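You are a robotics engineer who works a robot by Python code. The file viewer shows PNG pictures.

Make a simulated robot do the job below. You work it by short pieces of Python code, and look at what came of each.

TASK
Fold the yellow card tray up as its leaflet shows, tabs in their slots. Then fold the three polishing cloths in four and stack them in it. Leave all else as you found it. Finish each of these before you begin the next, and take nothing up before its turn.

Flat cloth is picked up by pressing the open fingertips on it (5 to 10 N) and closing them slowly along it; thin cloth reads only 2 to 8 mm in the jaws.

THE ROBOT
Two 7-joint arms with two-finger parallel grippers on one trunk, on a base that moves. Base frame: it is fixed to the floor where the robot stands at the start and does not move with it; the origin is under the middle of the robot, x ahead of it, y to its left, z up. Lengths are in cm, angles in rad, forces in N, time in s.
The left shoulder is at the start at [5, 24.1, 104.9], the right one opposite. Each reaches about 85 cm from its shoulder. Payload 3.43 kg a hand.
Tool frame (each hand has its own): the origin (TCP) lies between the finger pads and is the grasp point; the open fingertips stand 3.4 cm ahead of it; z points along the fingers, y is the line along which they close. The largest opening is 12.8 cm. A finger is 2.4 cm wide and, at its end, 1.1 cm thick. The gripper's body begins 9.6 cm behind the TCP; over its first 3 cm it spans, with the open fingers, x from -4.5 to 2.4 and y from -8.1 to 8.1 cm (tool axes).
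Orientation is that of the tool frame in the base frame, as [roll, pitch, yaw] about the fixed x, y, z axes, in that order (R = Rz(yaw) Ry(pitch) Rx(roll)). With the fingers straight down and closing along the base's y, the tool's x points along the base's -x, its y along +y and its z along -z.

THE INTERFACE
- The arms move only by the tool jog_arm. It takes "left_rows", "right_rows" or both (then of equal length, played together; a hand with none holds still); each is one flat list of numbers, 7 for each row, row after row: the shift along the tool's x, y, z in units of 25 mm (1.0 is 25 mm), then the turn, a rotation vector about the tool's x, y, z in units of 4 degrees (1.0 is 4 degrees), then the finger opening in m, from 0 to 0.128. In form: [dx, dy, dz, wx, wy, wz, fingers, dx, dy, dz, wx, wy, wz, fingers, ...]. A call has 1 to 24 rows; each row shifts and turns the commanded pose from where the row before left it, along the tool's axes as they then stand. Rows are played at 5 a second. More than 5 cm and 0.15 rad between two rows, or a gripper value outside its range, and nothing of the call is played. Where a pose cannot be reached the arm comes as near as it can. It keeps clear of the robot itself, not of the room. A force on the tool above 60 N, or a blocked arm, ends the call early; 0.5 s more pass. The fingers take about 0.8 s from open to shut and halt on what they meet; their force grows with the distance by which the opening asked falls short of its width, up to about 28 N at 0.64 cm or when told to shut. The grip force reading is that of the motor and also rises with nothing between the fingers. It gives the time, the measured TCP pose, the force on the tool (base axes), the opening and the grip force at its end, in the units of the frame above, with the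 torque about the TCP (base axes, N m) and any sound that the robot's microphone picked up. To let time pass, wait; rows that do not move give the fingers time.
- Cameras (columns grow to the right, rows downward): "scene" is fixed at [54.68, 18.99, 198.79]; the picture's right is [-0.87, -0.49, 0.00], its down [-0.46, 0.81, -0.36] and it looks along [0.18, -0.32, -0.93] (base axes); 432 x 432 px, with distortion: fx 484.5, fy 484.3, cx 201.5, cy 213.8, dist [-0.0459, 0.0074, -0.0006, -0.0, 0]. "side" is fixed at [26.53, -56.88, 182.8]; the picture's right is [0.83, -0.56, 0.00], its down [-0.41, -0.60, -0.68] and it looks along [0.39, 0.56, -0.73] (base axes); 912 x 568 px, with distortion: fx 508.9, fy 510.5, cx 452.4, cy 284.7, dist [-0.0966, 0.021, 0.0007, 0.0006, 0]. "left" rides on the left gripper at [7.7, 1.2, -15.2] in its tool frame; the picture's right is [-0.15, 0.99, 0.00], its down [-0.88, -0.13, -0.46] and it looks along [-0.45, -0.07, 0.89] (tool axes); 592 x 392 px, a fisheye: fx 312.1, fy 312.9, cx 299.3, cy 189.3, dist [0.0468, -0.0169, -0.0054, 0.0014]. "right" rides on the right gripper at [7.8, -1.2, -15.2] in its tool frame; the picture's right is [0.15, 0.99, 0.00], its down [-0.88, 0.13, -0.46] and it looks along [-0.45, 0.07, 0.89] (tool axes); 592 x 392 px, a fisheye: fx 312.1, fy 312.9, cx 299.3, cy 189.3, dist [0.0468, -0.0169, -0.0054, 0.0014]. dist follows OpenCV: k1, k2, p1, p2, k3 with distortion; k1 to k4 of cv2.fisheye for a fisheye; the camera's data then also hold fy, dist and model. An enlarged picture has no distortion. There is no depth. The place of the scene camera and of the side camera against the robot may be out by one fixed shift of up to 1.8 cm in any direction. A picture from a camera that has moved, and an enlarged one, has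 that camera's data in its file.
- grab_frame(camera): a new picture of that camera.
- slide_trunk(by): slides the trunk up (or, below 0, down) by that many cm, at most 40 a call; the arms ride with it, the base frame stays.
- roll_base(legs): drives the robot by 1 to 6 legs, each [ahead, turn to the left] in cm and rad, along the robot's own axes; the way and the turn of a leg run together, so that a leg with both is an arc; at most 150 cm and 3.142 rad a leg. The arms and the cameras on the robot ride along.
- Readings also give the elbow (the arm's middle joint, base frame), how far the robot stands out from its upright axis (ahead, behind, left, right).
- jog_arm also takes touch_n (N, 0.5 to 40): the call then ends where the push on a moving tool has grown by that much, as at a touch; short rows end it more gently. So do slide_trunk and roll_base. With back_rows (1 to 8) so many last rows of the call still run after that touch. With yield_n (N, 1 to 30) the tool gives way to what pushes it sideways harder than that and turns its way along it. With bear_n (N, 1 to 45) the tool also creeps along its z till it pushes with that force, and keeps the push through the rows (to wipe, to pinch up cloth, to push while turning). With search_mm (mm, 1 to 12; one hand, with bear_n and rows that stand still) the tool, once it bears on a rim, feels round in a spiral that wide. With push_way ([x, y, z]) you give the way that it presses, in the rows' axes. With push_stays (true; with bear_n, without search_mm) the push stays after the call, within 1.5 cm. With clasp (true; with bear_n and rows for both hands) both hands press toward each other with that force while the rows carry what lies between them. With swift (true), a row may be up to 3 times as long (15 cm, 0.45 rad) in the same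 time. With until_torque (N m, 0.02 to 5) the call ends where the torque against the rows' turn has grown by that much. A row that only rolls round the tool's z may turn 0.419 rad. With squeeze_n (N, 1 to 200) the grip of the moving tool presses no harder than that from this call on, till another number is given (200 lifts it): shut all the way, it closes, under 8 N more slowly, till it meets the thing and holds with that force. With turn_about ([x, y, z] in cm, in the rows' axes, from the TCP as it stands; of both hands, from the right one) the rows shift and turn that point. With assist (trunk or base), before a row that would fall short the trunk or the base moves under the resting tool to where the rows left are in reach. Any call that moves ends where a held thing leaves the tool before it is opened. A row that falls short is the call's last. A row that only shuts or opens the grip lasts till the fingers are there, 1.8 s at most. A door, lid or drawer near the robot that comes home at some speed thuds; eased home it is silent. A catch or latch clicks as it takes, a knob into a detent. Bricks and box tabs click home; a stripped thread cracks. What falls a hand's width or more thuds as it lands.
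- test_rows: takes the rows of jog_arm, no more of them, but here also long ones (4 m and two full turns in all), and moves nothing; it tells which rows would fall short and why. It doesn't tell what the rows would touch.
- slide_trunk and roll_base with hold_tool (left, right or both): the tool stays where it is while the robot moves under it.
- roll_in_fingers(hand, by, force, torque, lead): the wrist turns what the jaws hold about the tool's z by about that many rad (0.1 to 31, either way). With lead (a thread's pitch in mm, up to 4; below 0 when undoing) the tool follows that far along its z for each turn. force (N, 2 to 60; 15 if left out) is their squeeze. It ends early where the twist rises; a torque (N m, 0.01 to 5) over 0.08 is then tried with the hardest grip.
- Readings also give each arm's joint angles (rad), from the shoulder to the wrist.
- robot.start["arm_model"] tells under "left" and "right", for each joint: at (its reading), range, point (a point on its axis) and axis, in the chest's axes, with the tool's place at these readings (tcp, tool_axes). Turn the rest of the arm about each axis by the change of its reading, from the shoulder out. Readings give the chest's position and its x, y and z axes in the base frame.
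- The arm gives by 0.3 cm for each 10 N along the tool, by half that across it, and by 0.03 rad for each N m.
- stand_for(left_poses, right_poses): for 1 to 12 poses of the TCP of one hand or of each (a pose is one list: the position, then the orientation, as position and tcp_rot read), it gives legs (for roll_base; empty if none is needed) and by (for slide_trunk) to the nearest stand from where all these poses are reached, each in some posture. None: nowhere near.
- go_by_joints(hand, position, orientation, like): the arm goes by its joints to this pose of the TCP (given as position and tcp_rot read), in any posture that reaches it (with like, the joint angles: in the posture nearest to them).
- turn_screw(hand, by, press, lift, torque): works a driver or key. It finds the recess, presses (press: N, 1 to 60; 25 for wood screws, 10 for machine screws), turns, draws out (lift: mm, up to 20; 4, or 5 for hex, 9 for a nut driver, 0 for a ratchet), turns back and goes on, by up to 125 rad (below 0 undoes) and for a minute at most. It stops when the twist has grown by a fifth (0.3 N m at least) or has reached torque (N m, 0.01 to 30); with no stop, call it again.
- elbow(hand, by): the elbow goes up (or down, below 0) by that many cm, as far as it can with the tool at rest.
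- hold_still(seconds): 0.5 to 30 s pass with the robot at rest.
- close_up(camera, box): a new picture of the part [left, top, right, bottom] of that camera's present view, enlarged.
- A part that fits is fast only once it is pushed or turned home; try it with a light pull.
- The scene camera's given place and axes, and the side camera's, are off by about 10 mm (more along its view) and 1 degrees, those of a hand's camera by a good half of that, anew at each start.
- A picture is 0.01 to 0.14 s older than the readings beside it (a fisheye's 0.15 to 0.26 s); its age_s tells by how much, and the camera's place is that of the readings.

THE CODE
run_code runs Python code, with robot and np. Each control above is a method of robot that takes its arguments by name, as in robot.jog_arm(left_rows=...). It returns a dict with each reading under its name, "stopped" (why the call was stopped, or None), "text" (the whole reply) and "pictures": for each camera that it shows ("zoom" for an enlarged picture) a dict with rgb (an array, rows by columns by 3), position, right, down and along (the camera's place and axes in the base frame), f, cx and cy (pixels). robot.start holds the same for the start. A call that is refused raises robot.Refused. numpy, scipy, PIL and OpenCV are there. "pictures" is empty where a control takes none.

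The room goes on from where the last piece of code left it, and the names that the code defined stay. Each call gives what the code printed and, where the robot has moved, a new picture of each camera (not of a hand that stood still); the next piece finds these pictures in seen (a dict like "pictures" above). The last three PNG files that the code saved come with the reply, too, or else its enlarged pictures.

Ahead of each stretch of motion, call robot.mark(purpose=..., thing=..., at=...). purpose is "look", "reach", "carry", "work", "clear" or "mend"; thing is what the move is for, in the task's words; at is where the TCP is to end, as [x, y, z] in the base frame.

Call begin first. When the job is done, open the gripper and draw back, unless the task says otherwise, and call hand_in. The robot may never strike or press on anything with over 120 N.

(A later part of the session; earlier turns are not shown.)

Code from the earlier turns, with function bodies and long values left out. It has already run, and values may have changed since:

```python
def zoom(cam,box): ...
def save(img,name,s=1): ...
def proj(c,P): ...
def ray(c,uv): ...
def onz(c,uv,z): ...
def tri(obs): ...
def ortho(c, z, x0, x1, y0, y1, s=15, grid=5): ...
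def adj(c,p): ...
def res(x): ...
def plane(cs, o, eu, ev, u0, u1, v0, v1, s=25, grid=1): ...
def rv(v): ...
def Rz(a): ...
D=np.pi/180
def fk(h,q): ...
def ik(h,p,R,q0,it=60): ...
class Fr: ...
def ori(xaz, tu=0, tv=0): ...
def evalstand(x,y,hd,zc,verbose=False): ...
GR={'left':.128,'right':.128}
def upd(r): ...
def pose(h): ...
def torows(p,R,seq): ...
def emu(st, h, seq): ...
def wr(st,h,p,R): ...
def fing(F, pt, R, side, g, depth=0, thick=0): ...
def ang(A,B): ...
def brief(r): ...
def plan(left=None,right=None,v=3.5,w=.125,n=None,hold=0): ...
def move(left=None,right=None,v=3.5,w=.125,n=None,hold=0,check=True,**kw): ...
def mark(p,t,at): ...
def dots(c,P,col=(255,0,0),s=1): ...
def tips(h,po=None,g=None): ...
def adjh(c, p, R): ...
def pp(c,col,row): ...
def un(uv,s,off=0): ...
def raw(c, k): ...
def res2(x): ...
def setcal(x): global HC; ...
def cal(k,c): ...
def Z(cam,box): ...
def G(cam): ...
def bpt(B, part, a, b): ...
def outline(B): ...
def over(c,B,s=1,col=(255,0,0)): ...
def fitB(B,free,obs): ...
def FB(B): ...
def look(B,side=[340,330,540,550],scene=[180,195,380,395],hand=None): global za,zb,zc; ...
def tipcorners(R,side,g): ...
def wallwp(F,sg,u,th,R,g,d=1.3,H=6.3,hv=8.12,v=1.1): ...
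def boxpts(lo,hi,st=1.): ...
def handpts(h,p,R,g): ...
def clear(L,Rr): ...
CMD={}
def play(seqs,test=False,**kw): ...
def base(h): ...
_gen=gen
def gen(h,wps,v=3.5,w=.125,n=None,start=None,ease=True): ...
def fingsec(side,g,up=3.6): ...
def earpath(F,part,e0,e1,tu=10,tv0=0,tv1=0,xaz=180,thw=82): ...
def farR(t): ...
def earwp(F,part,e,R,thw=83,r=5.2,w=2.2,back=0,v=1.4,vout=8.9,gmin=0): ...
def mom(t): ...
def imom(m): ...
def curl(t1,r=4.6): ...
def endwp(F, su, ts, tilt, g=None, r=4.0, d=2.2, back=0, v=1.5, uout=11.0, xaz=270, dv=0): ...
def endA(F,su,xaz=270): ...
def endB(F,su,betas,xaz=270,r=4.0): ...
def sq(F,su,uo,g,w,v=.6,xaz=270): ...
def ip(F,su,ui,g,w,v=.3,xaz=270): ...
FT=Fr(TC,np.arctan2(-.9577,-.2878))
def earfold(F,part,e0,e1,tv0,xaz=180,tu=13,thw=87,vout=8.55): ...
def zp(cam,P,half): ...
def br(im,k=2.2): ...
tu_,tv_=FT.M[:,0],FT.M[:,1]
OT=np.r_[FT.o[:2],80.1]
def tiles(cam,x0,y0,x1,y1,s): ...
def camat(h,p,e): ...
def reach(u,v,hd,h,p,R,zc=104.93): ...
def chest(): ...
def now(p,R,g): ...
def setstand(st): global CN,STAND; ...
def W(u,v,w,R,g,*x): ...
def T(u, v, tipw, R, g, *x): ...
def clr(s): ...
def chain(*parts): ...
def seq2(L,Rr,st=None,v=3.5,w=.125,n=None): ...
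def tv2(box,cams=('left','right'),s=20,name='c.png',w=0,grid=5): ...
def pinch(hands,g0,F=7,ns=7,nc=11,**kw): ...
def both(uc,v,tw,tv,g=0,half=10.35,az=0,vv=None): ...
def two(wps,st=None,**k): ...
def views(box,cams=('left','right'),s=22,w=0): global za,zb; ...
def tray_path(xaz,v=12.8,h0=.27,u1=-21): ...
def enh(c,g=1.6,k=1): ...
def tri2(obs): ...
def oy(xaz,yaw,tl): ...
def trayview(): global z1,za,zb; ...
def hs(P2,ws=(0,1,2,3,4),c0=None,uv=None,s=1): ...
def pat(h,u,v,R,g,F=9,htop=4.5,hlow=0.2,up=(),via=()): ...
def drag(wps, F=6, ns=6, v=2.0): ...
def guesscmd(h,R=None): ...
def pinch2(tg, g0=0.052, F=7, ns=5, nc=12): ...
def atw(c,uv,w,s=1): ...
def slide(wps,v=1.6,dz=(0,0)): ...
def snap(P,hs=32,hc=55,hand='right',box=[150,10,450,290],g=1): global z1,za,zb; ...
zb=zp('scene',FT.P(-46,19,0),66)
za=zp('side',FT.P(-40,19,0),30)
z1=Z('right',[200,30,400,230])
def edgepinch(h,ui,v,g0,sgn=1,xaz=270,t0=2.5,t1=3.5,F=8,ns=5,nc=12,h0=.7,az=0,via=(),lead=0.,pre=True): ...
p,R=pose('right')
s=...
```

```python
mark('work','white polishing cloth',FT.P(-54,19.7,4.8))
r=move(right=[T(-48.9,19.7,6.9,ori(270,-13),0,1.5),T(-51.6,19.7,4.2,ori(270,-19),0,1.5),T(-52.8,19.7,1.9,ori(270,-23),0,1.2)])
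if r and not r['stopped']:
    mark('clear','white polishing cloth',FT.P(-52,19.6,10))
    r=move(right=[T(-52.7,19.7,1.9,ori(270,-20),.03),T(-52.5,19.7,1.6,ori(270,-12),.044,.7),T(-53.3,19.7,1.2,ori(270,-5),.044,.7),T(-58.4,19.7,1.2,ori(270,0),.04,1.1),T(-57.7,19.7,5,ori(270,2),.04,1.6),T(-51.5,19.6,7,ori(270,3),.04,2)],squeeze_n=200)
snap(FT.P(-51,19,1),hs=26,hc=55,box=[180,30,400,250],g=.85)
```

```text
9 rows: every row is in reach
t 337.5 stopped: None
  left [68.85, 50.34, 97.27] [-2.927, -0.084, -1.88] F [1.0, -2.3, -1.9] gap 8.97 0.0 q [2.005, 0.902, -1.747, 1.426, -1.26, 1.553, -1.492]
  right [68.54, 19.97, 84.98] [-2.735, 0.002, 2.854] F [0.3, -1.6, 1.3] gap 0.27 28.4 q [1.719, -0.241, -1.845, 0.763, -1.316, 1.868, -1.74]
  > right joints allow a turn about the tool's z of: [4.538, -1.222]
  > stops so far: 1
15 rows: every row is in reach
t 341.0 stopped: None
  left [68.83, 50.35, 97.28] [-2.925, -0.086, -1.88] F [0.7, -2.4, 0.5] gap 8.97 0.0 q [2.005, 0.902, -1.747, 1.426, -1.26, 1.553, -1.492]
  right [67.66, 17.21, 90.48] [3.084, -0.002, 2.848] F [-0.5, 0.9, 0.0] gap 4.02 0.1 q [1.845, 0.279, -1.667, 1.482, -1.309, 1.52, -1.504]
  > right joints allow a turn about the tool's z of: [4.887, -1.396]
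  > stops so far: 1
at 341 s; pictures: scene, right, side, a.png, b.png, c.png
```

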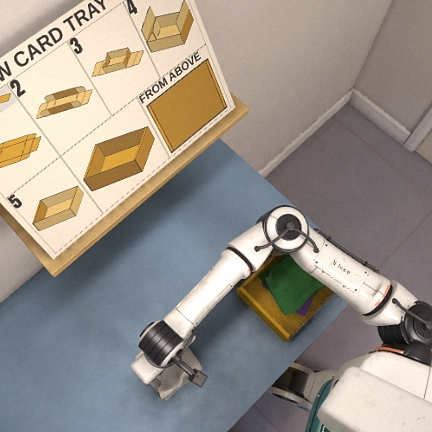

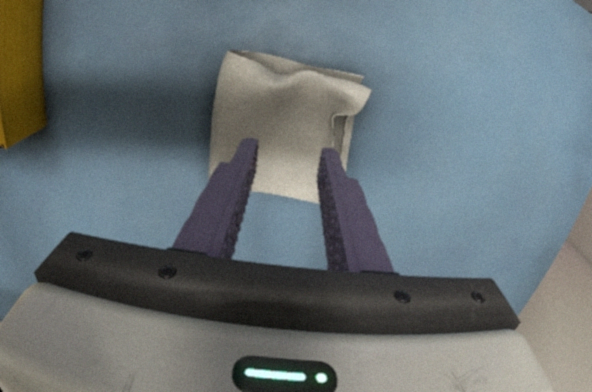

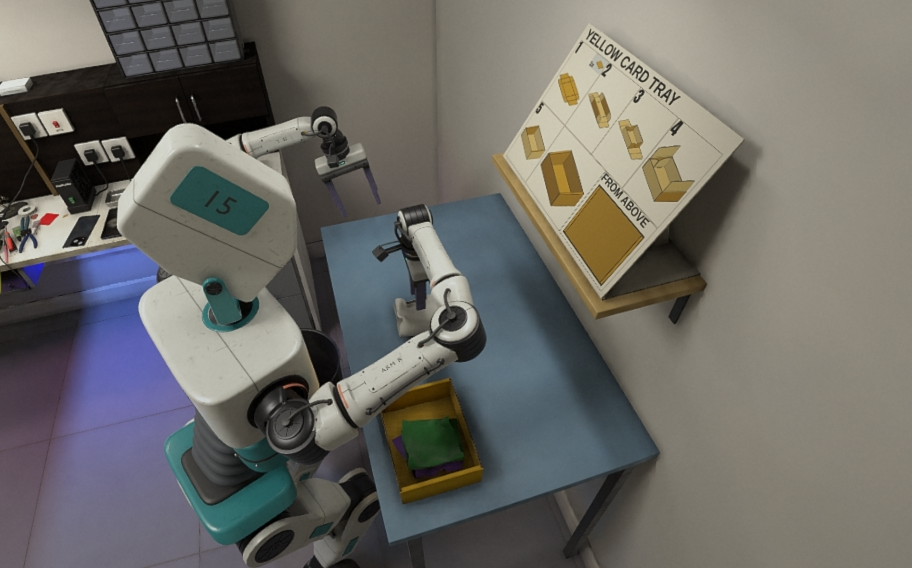

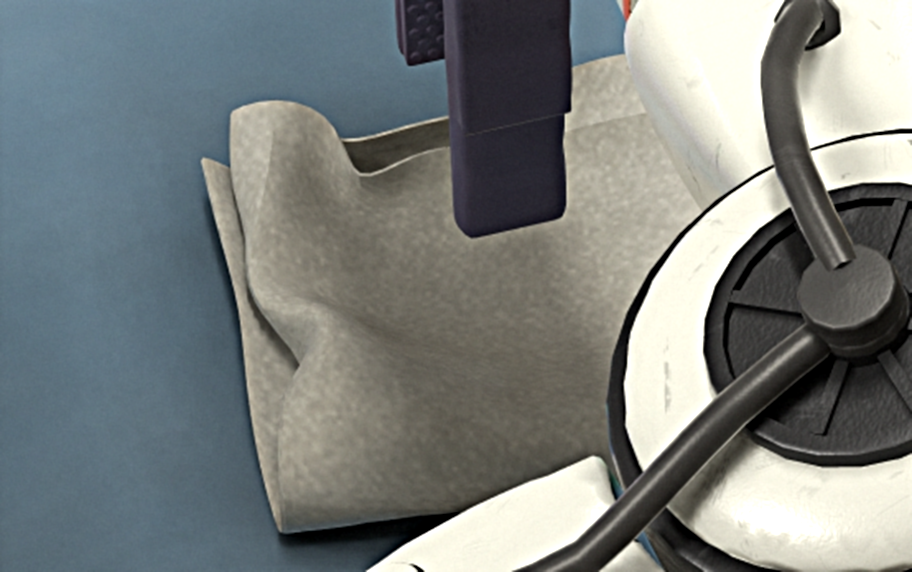

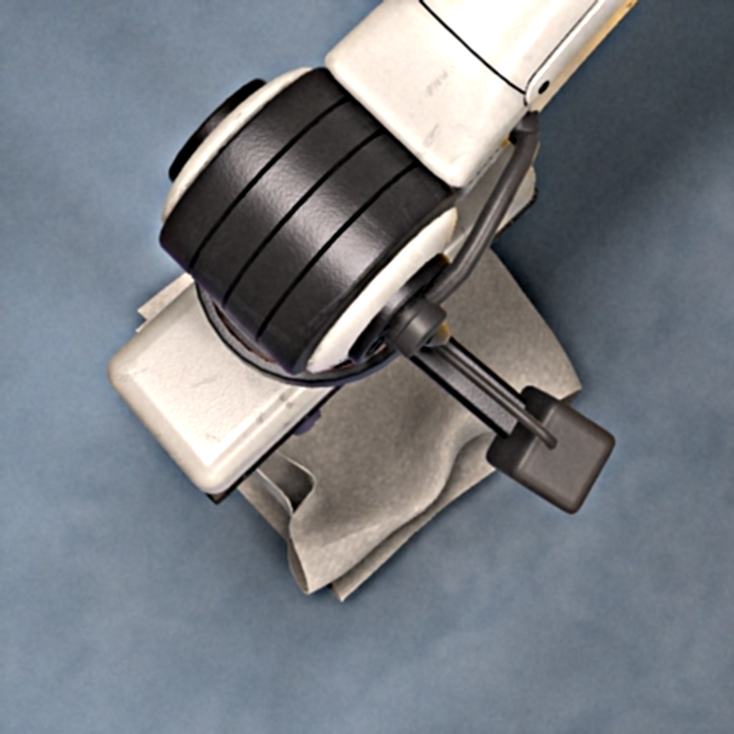

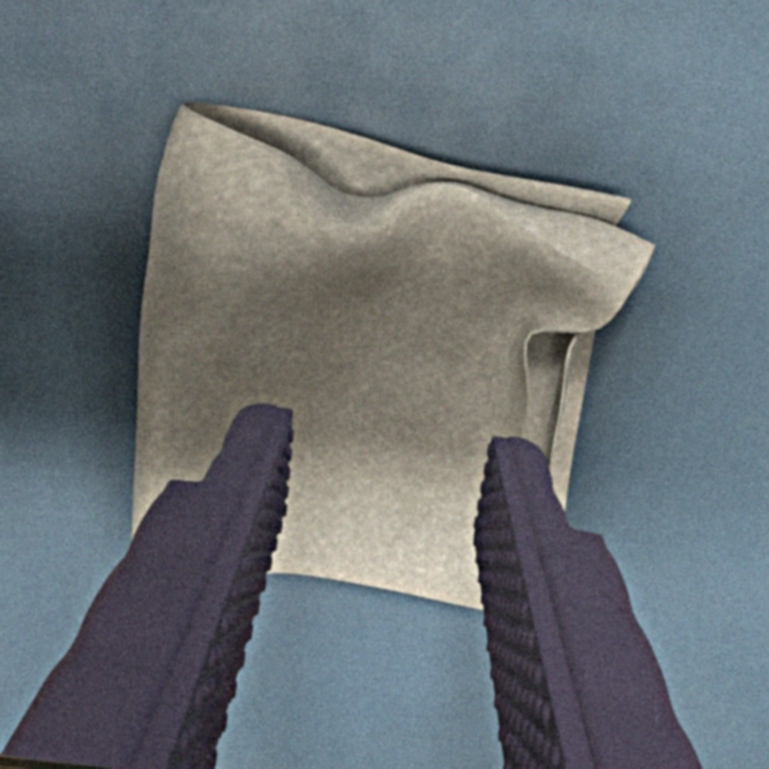

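```python
im=[plane(c,OT+[0,0,w],tu_,tv_,-61,-41,9,30,s=34,grid=1) for c,w in((z1,0.4),(zb,0.4))]
save(np.concatenate([enh(x,1.1,.6) for x in im],1),'c.png')
zs=zp('side',FT.P(-17,12.5,1),42);zc=zp('scene',FT.P(-17,12.5,1),50)
rows=[]
for w in(2,3.5):
    rows.append(np.concatenate([enh(plane(c,OT+[0,0,w],tu_,tv_,-26,-6,4,22,s=28,grid=1),g,.6) for c,g in((zc,1.3),(zs,1.8))],1))
save(np.concatenate(rows,0),'a.png')
```

```text
at 341 s; pictures: c.png, a.png
```

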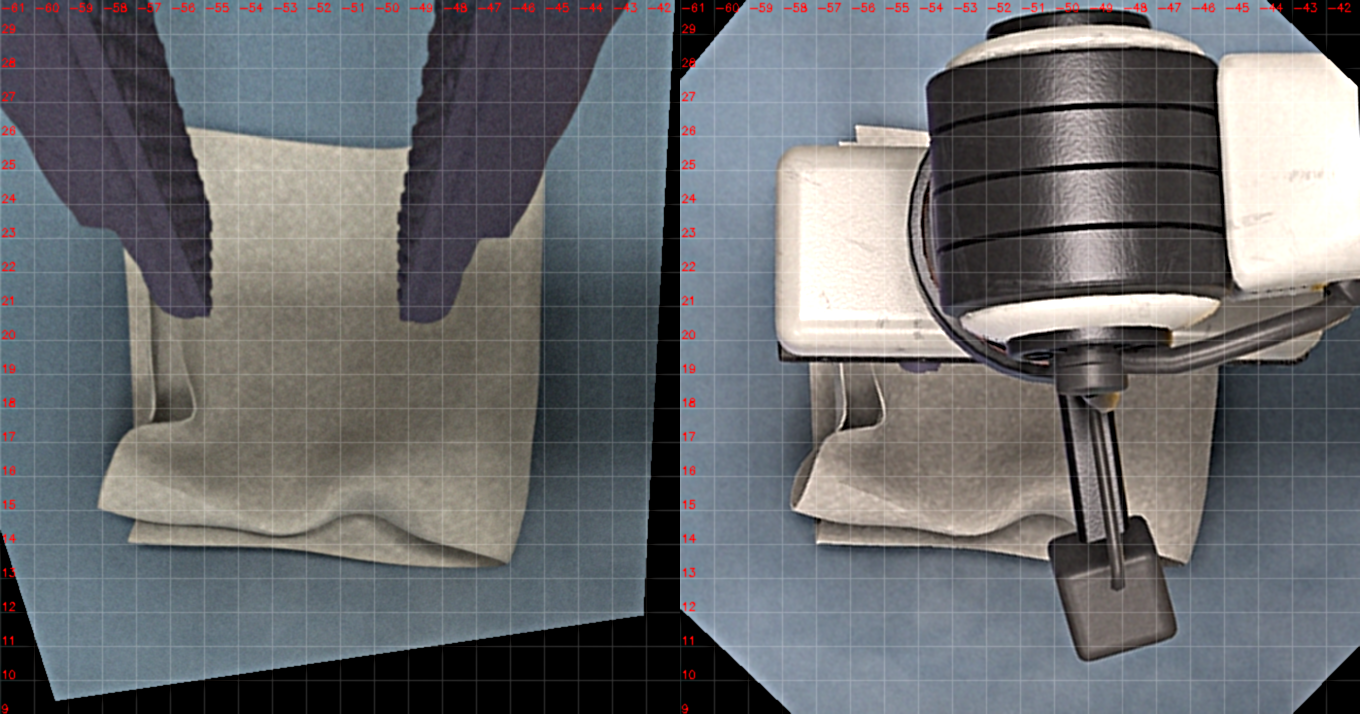

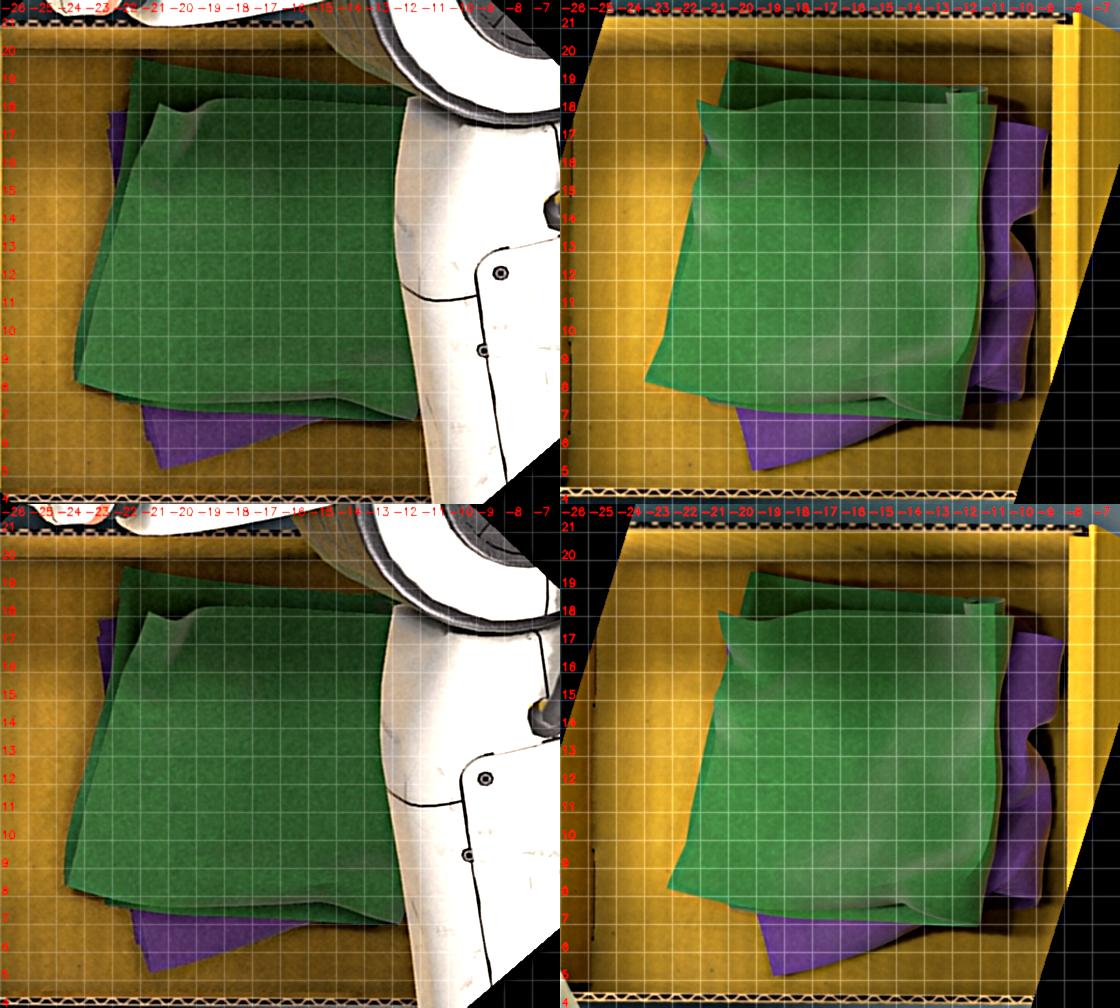

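```python
mark('reach','white polishing cloth',FT.P(-47.3,19.7,3.7))
r=edgepinch('right',-47.3,19.7,3.4,t0=2.7,t1=4.5,h0=.9,F=7,nc=9,ns=6)
print(FT.inv(tips('right').mean(0)))
snap(FT.P(-50,19,1),hs=26,hc=55,g=.85)
```

```text
6 rows: every row is in reach
t 342.5 stopped: None
  left [68.84, 50.34, 97.28] [-2.925, -0.084, -1.88] F [0.9, -2.2, 0.7] gap 8.97 0.0 q [2.005, 0.902, -1.747, 1.426, -1.26, 1.553, -1.492]
  right [66.12, 11.6, 84.21] [3.096, 0.0, 2.85] F [-1.3, 1.3, 1.6] gap 3.42 0.1 q [1.763, 0.463, -1.733, 1.719, -1.417, 1.428, -1.461]
  > right joints allow a turn about the tool's z of: [4.538, -1.396]
  > stops so far: 1
t 346.3 stopped: None
  left [68.81, 50.34, 97.29] [-2.925, -0.084, -1.88] F [0.5, -3.4, 0.9] gap 8.97 0.1 q [2.005, 0.902, -1.747, 1.426, -1.26, 1.553, -1.492]
  right [66.58, 13.11, 83.62] [3.067, 0.003, 2.848] F [-1.1, -0.9, 6.6] gap 0.33 17.6 q [1.74, 0.436, -1.728, 1.693, -1.44, 1.395, -1.456]
  > right joints allow a turn about the tool's z of: [4.538, -1.396]
  > stops so far: 1
[-4.72746633e+01  1.97532729e+01  2.94697812e-02]
at 346 s; pictures: scene, right, side, a.png, b.png, c.png
```

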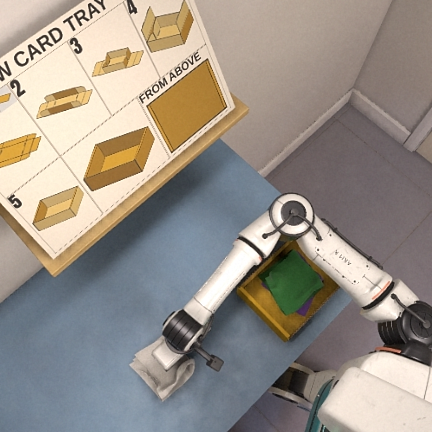

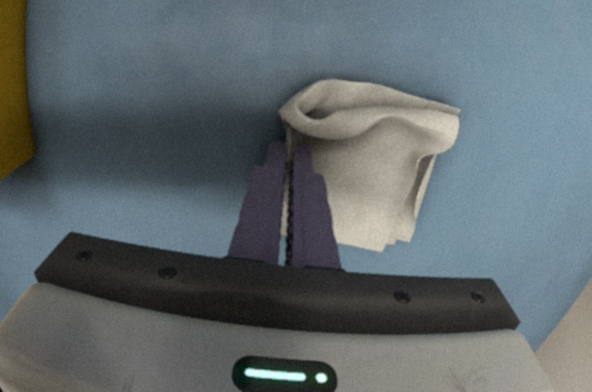

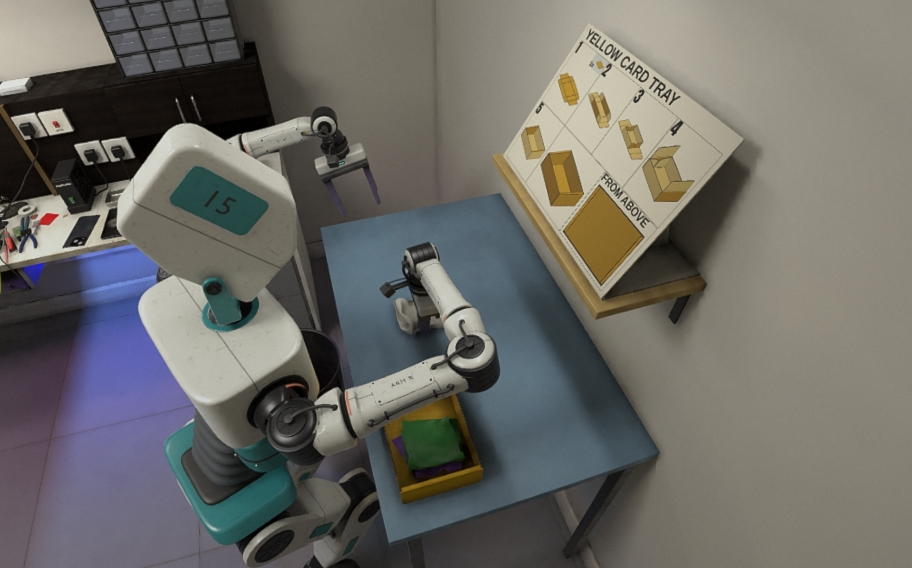

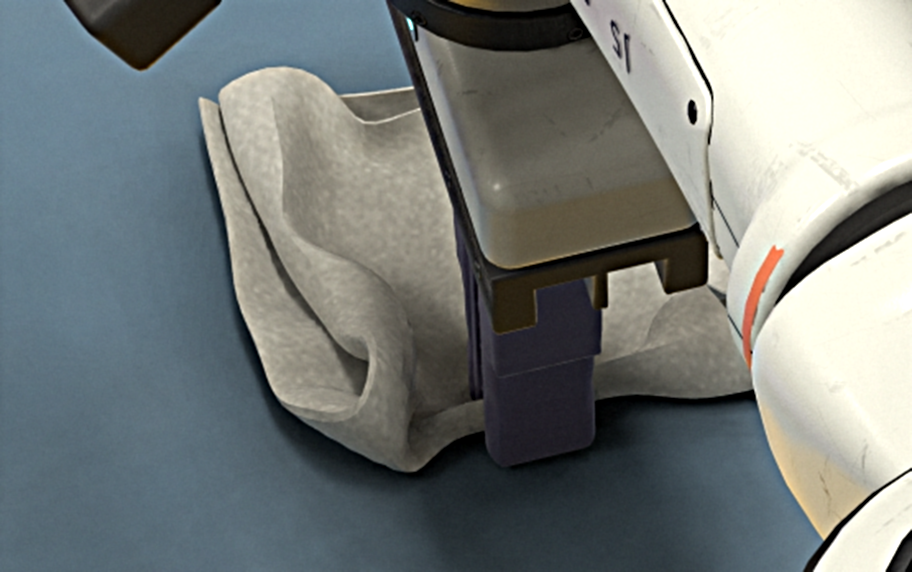

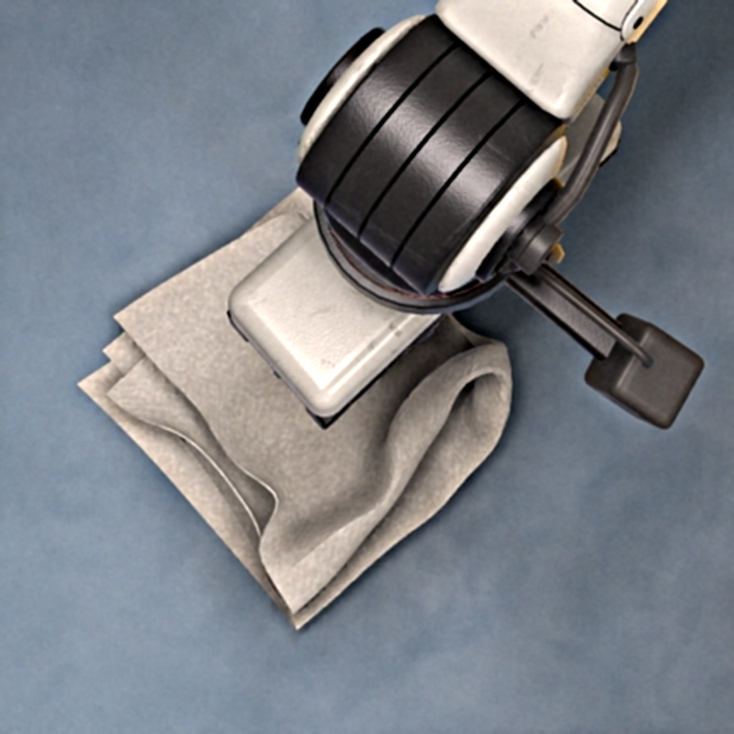

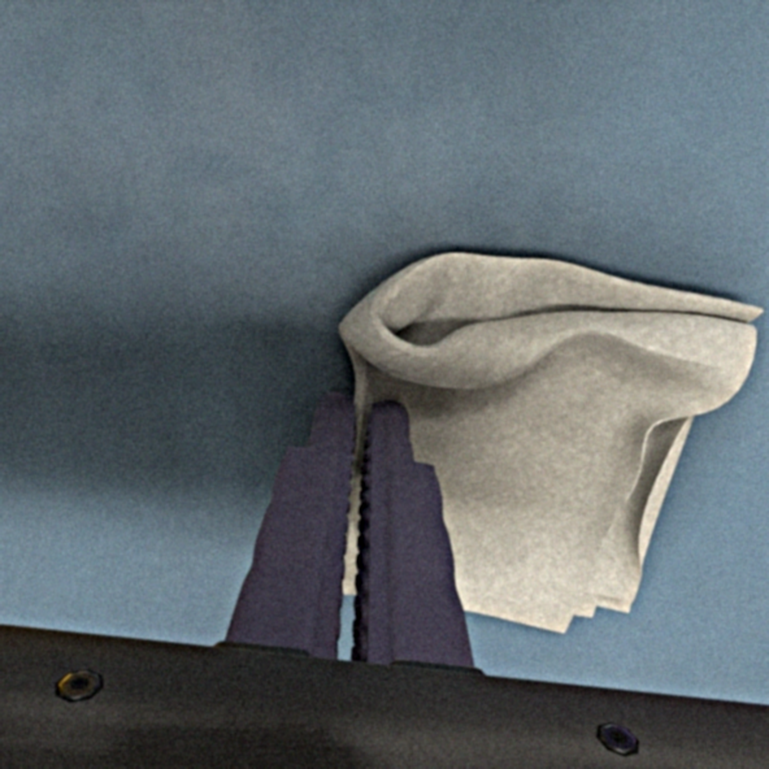

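```python
print(CMD['right'])
print(tips('right'))
```

```text
(array([66.613, 13.137, 83.29 ]), array([[-0.95720606,  0.28837428,  0.02443022],
       [ 0.28939171,  0.95461331,  0.0704689 ],
       [-0.003     ,  0.07452316, -0.99721477]]))
[[67.76412827 12.84481302 80.22077345]
 [65.46683373 13.53935312 80.21357346]
 [67.85929178 13.15983542 80.2453661 ]
 [65.56199724 13.85437552 80.23816611]]
at 346 s; pictures: none, as the robot has not moved
```

```python
p,R=pose('right')
mark('carry','white polishing cloth',T(-47.5,19.5,7.5,ori(270,8),0)[0])
r=play({'right':[(p+[0,0,.1],R,0.0)]*3},squeeze_n=25)
r=move(right=[T(-47.5,19.7,2,ori(270,6),0,1.2),T(-47.8,19.6,7.5,ori(270,8),0,2.0)])
snap(FT.P(-50,19.7,3),hs=40,hc=60,g=.85)
```

```text
t 347.0 stopped: None
  left [68.84, 50.34, 97.29] [-2.925, -0.084, -1.88] F [0.8, -3.3, 1.4] gap 8.97 0.0 q [2.005, 0.902, -1.747, 1.426, -1.26, 1.553, -1.492]
  right [66.52, 13.15, 83.77] [3.067, 0.003, 2.847] F [-2.2, -1.2, 0.8] gap 0.3 27.6 q [1.744, 0.435, -1.726, 1.695, -1.436, 1.398, -1.452]
  > right joints allow a turn about the tool's z of: [4.538, -1.396]
  > stops so far: 1
6 rows: every row is in reach
t 348.7 stopped: None
  left [68.85, 50.34, 97.27] [-2.927, -0.086, -1.88] F [0.7, -3.3, 1.3] gap 8.97 0.0 q [2.005, 0.902, -1.747, 1.426, -1.26, 1.553, -1.492]
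  right [66.57, 13.5, 90.93] [3.007, -0.002, 2.854] F [-1.3, 0.8, -0.5] gap 0.3 27.9 q [1.834, 0.464, -1.621, 1.688, -1.34, 1.477, -1.478]
  > right joints allow a turn about the tool's z of: [4.887, -1.396]
  > stops so far: 1
at 349 s; pictures: scene, right, side, a.png, b.png, c.png
```

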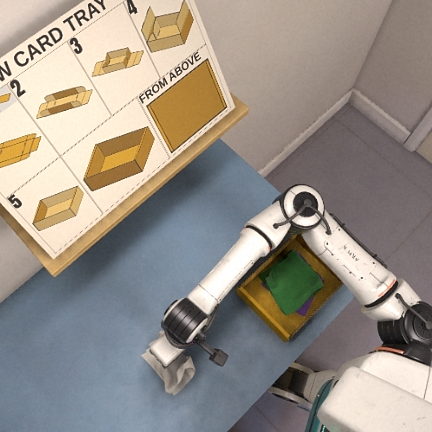

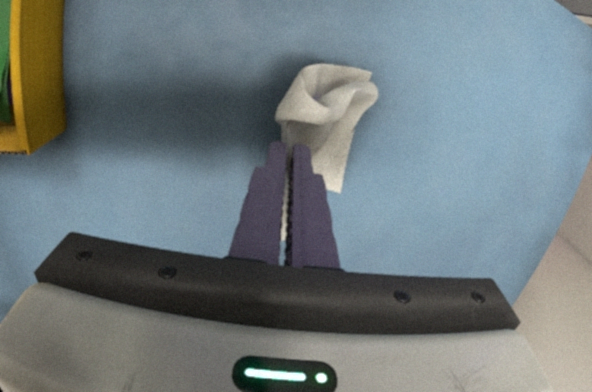

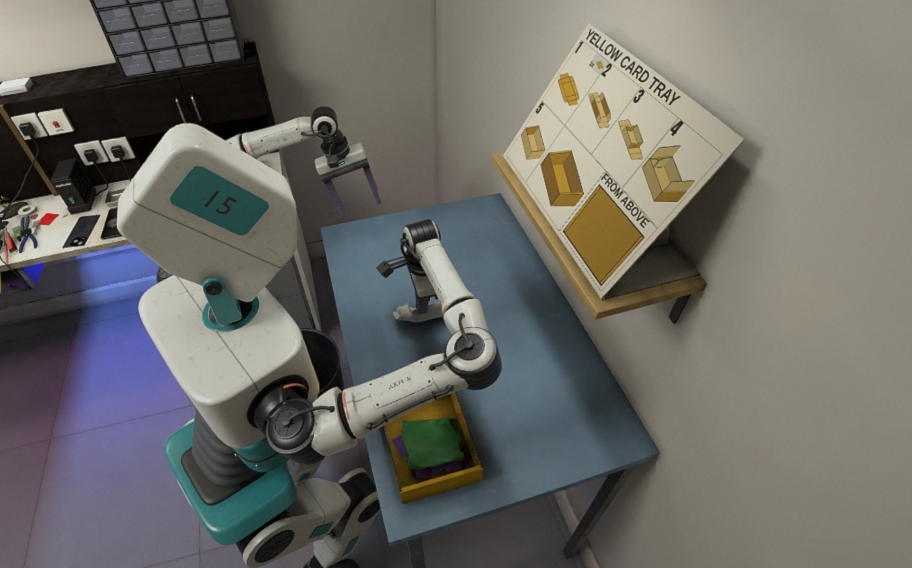

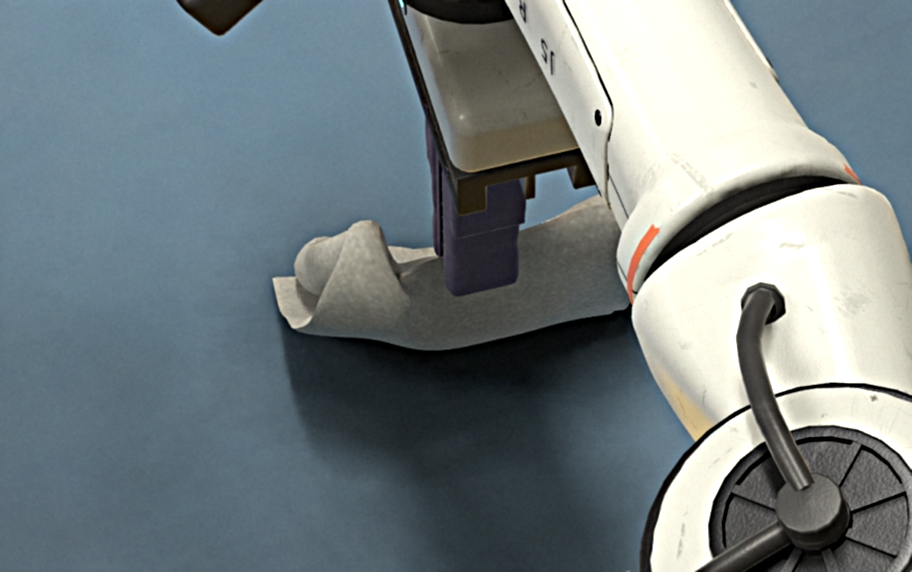

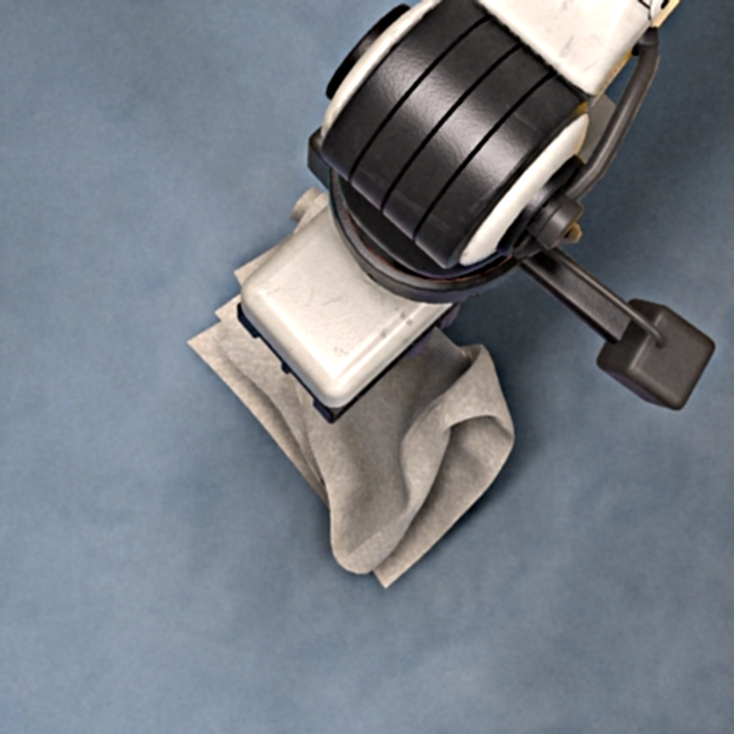

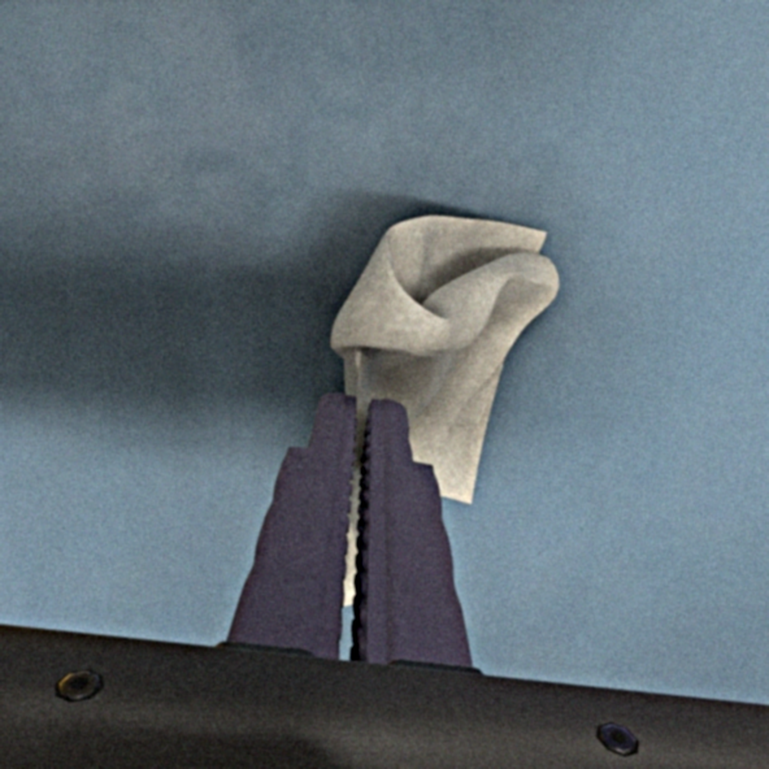

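```python
mark('carry','white polishing cloth',T(-36,16.3,20,ori(270,14),0)[0])
r=move(right=[T(-48,19.4,13,ori(270,9),0,2.2),T(-44,18.3,18,ori(270,11),0,2.5),T(-36,16.3,20,ori(270,14),0,2.5)])
snap(FT.P(-36,16.3,14),hs=48,hc=70,g=.85)
```

```text
10 rows: every row is in reach
t 351.3 stopped: None
  left [68.85, 50.34, 97.27] [-2.927, -0.086, -1.88] F [0.9, 0.0, -0.1] gap 8.97 0.2 q [2.007, 0.901, -1.747, 1.424, -1.258, 1.555, -1.492]
  right [59.83, 2.59, 103.17] [2.892, 0.0, 2.848] F [-2.5, 0.9, 1.4] gap 0.3 27.8 q [2.039, 0.873, -1.408, 1.979, -1.086, 1.658, -1.48]
  > right joints allow a turn about the tool's z of: [4.887, -1.571]
  > stops so far: 1
at 352 s; pictures: scene, right, side, a.png, b.png, c.png
```

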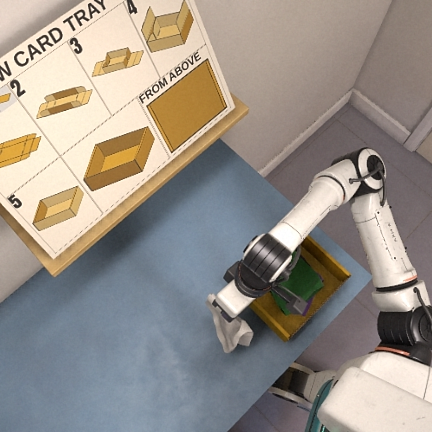

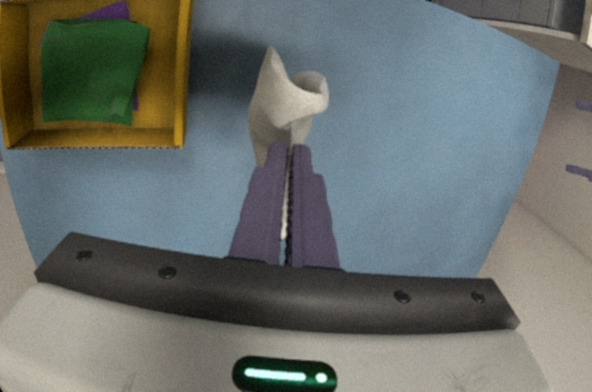

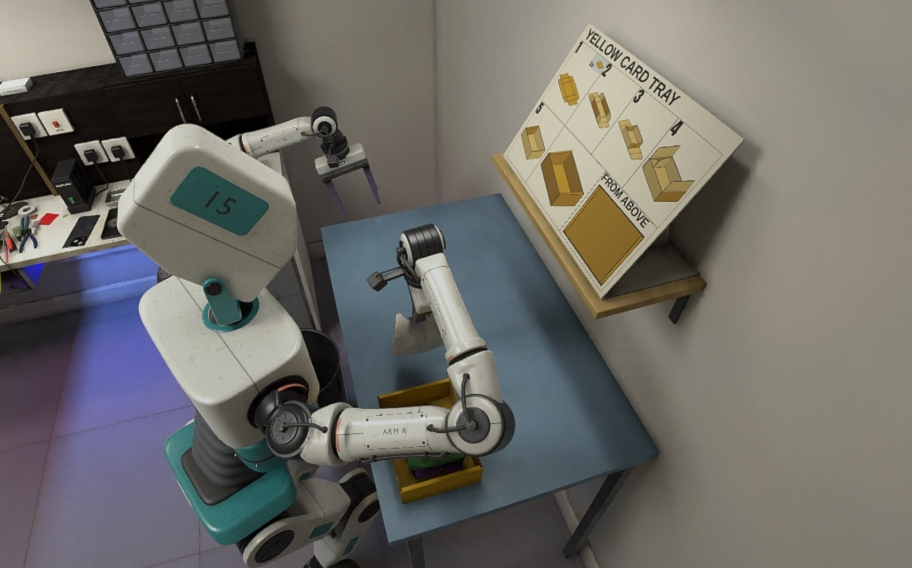

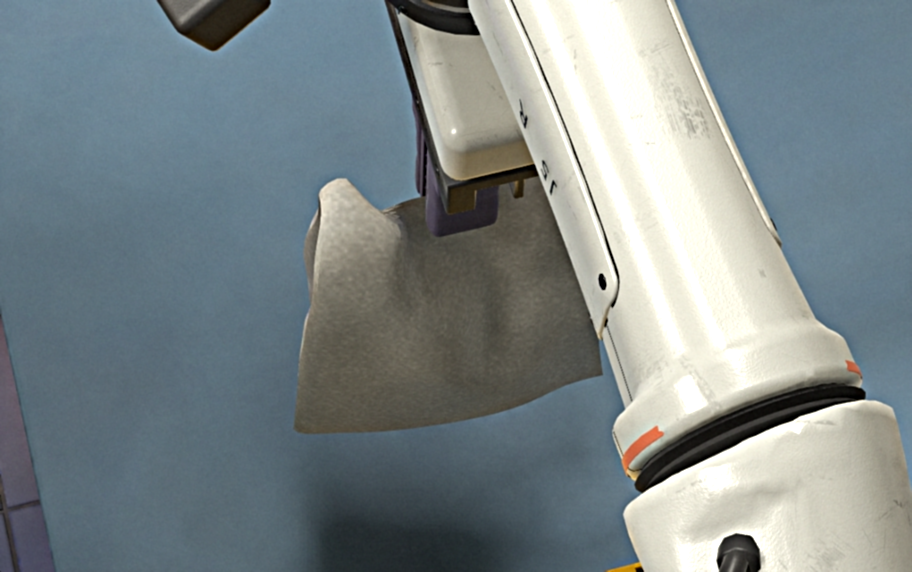

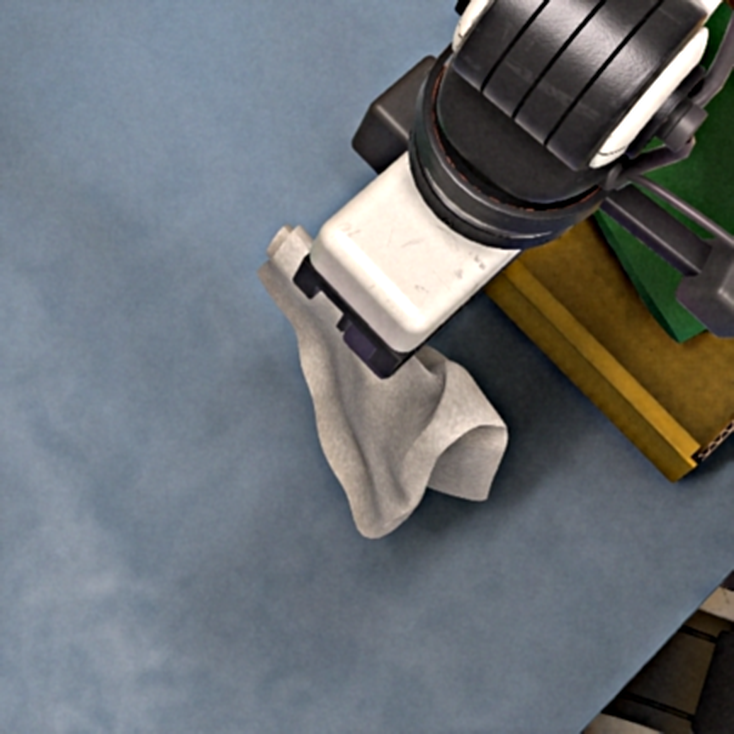

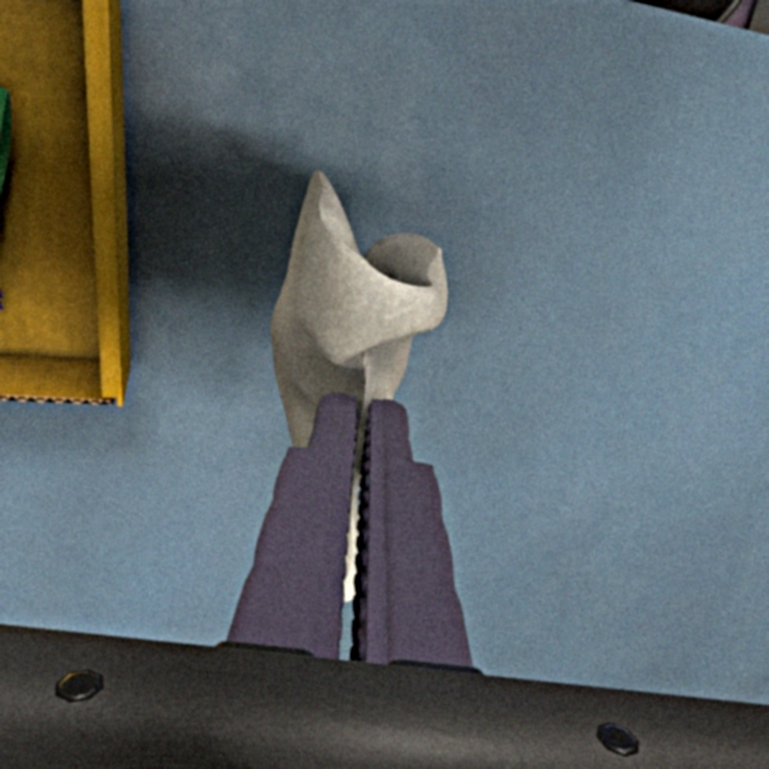

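```python
print(tri2([(za,(296,432),1),(zb,(488,499),1.7),(z1,(318,172),1.3)]))
print(tri2([(za,(296,432),1),(z1,(318,172),1.3)]))
print(tri2([(za,(335,180),1),(zb,(505,432),1.7),(z1,(441,255),1.3)]))
print([FT.inv(x) for x in tips('right')])
z2=Z('right',[0,0,200,170]);save(enh(z2,1.3,.7),'c.png',1.3)
im=plane(z2,OT+[0,0,2],tu_,tv_,-29,-5,2,23,s=30,grid=1);save(enh(im,1.3,.5),'b.png')
```

```text
(array([-35.7,   9.6,   8.5]), [0.13, 0.19, 0.25])
(array([-36. ,   9.7,   7.7]), [0.03, 0.03])
(array([-35.5,  11. ,  23. ]), [1.16, 0.58, 0.85])
[array([-35.6962344 ,  17.50704689,  19.638304  ]), array([-35.70023406,  15.10705022,  19.638304  ]), array([-35.98693793,  17.50753136,  19.71240678]), array([-35.9909376 ,  15.10753469,  19.71240678])]
at 352 s; pictures: c.png, b.png
```

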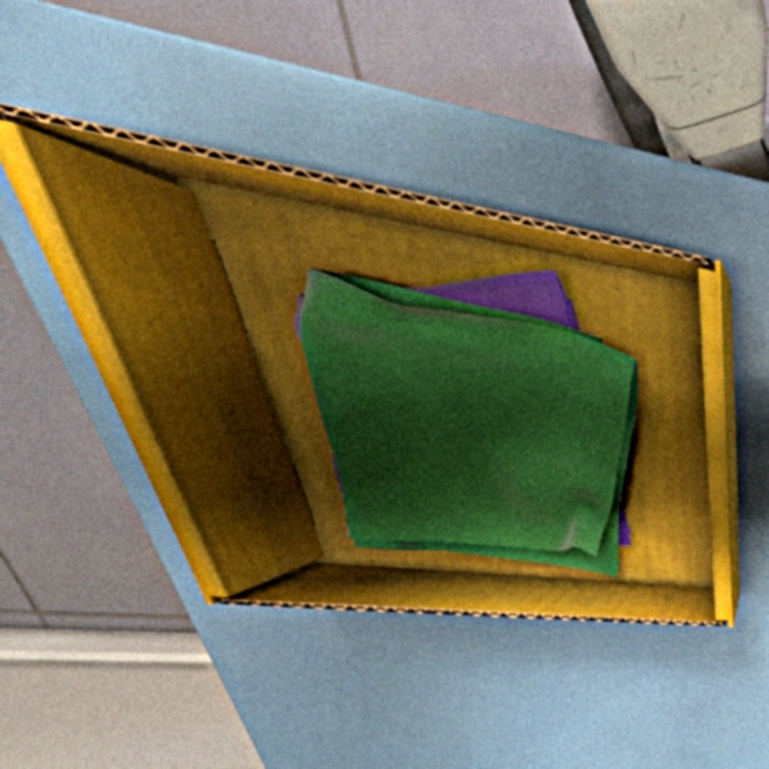

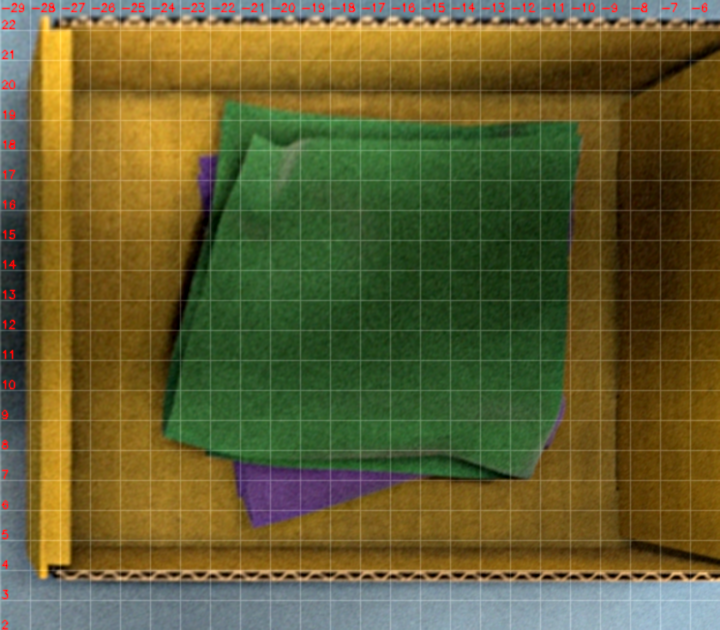

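```python
mark('carry','white polishing cloth',T(-11.8,13,5,ori(270,20),0)[0])
r=move(right=[T(-27,13.9,20.6,ori(270,15),0,2.5),T(-23,13.1,18.5,ori(270,16),0,1.6),T(-22.9,13,13.6,ori(270,17),0,1.2),
              T(-19.5,13,12.7,ori(270,18),0,1.4),T(-15.9,13,10.7,ori(270,19),0,1.4),T(-13.1,13,7.9,ori(270,20),0,1.4),T(-11.7,13,5.0,ori(270,20),0,1.2)])
snap(FT.P(-17,12.5,2),hs=42,hc=55,box=[170,20,450,300],g=.9)
```

```text
23 rows: every row is in reach
t 356.7 stopped: None
  left [68.84, 50.33, 97.28] [-2.925, -0.086, -1.88] F [-0.3, -2.0, -1.3] gap 8.97 0.0 q [2.005, 0.902, -1.747, 1.426, -1.26, 1.553, -1.492]
  right [49.66, -19.81, 88.18] [2.796, 0.003, 2.85] F [-2.7, 1.8, 2.4] gap 0.3 28.7 q [1.892, 2.032, -1.576, 2.416, -1.229, 1.597, -2.258]
  > right joints allow a turn about the tool's z of: [5.411, -0.698]
  > stops so far: 1
at 357 s; pictures: scene, right, side, a.png, b.png, c.png
```

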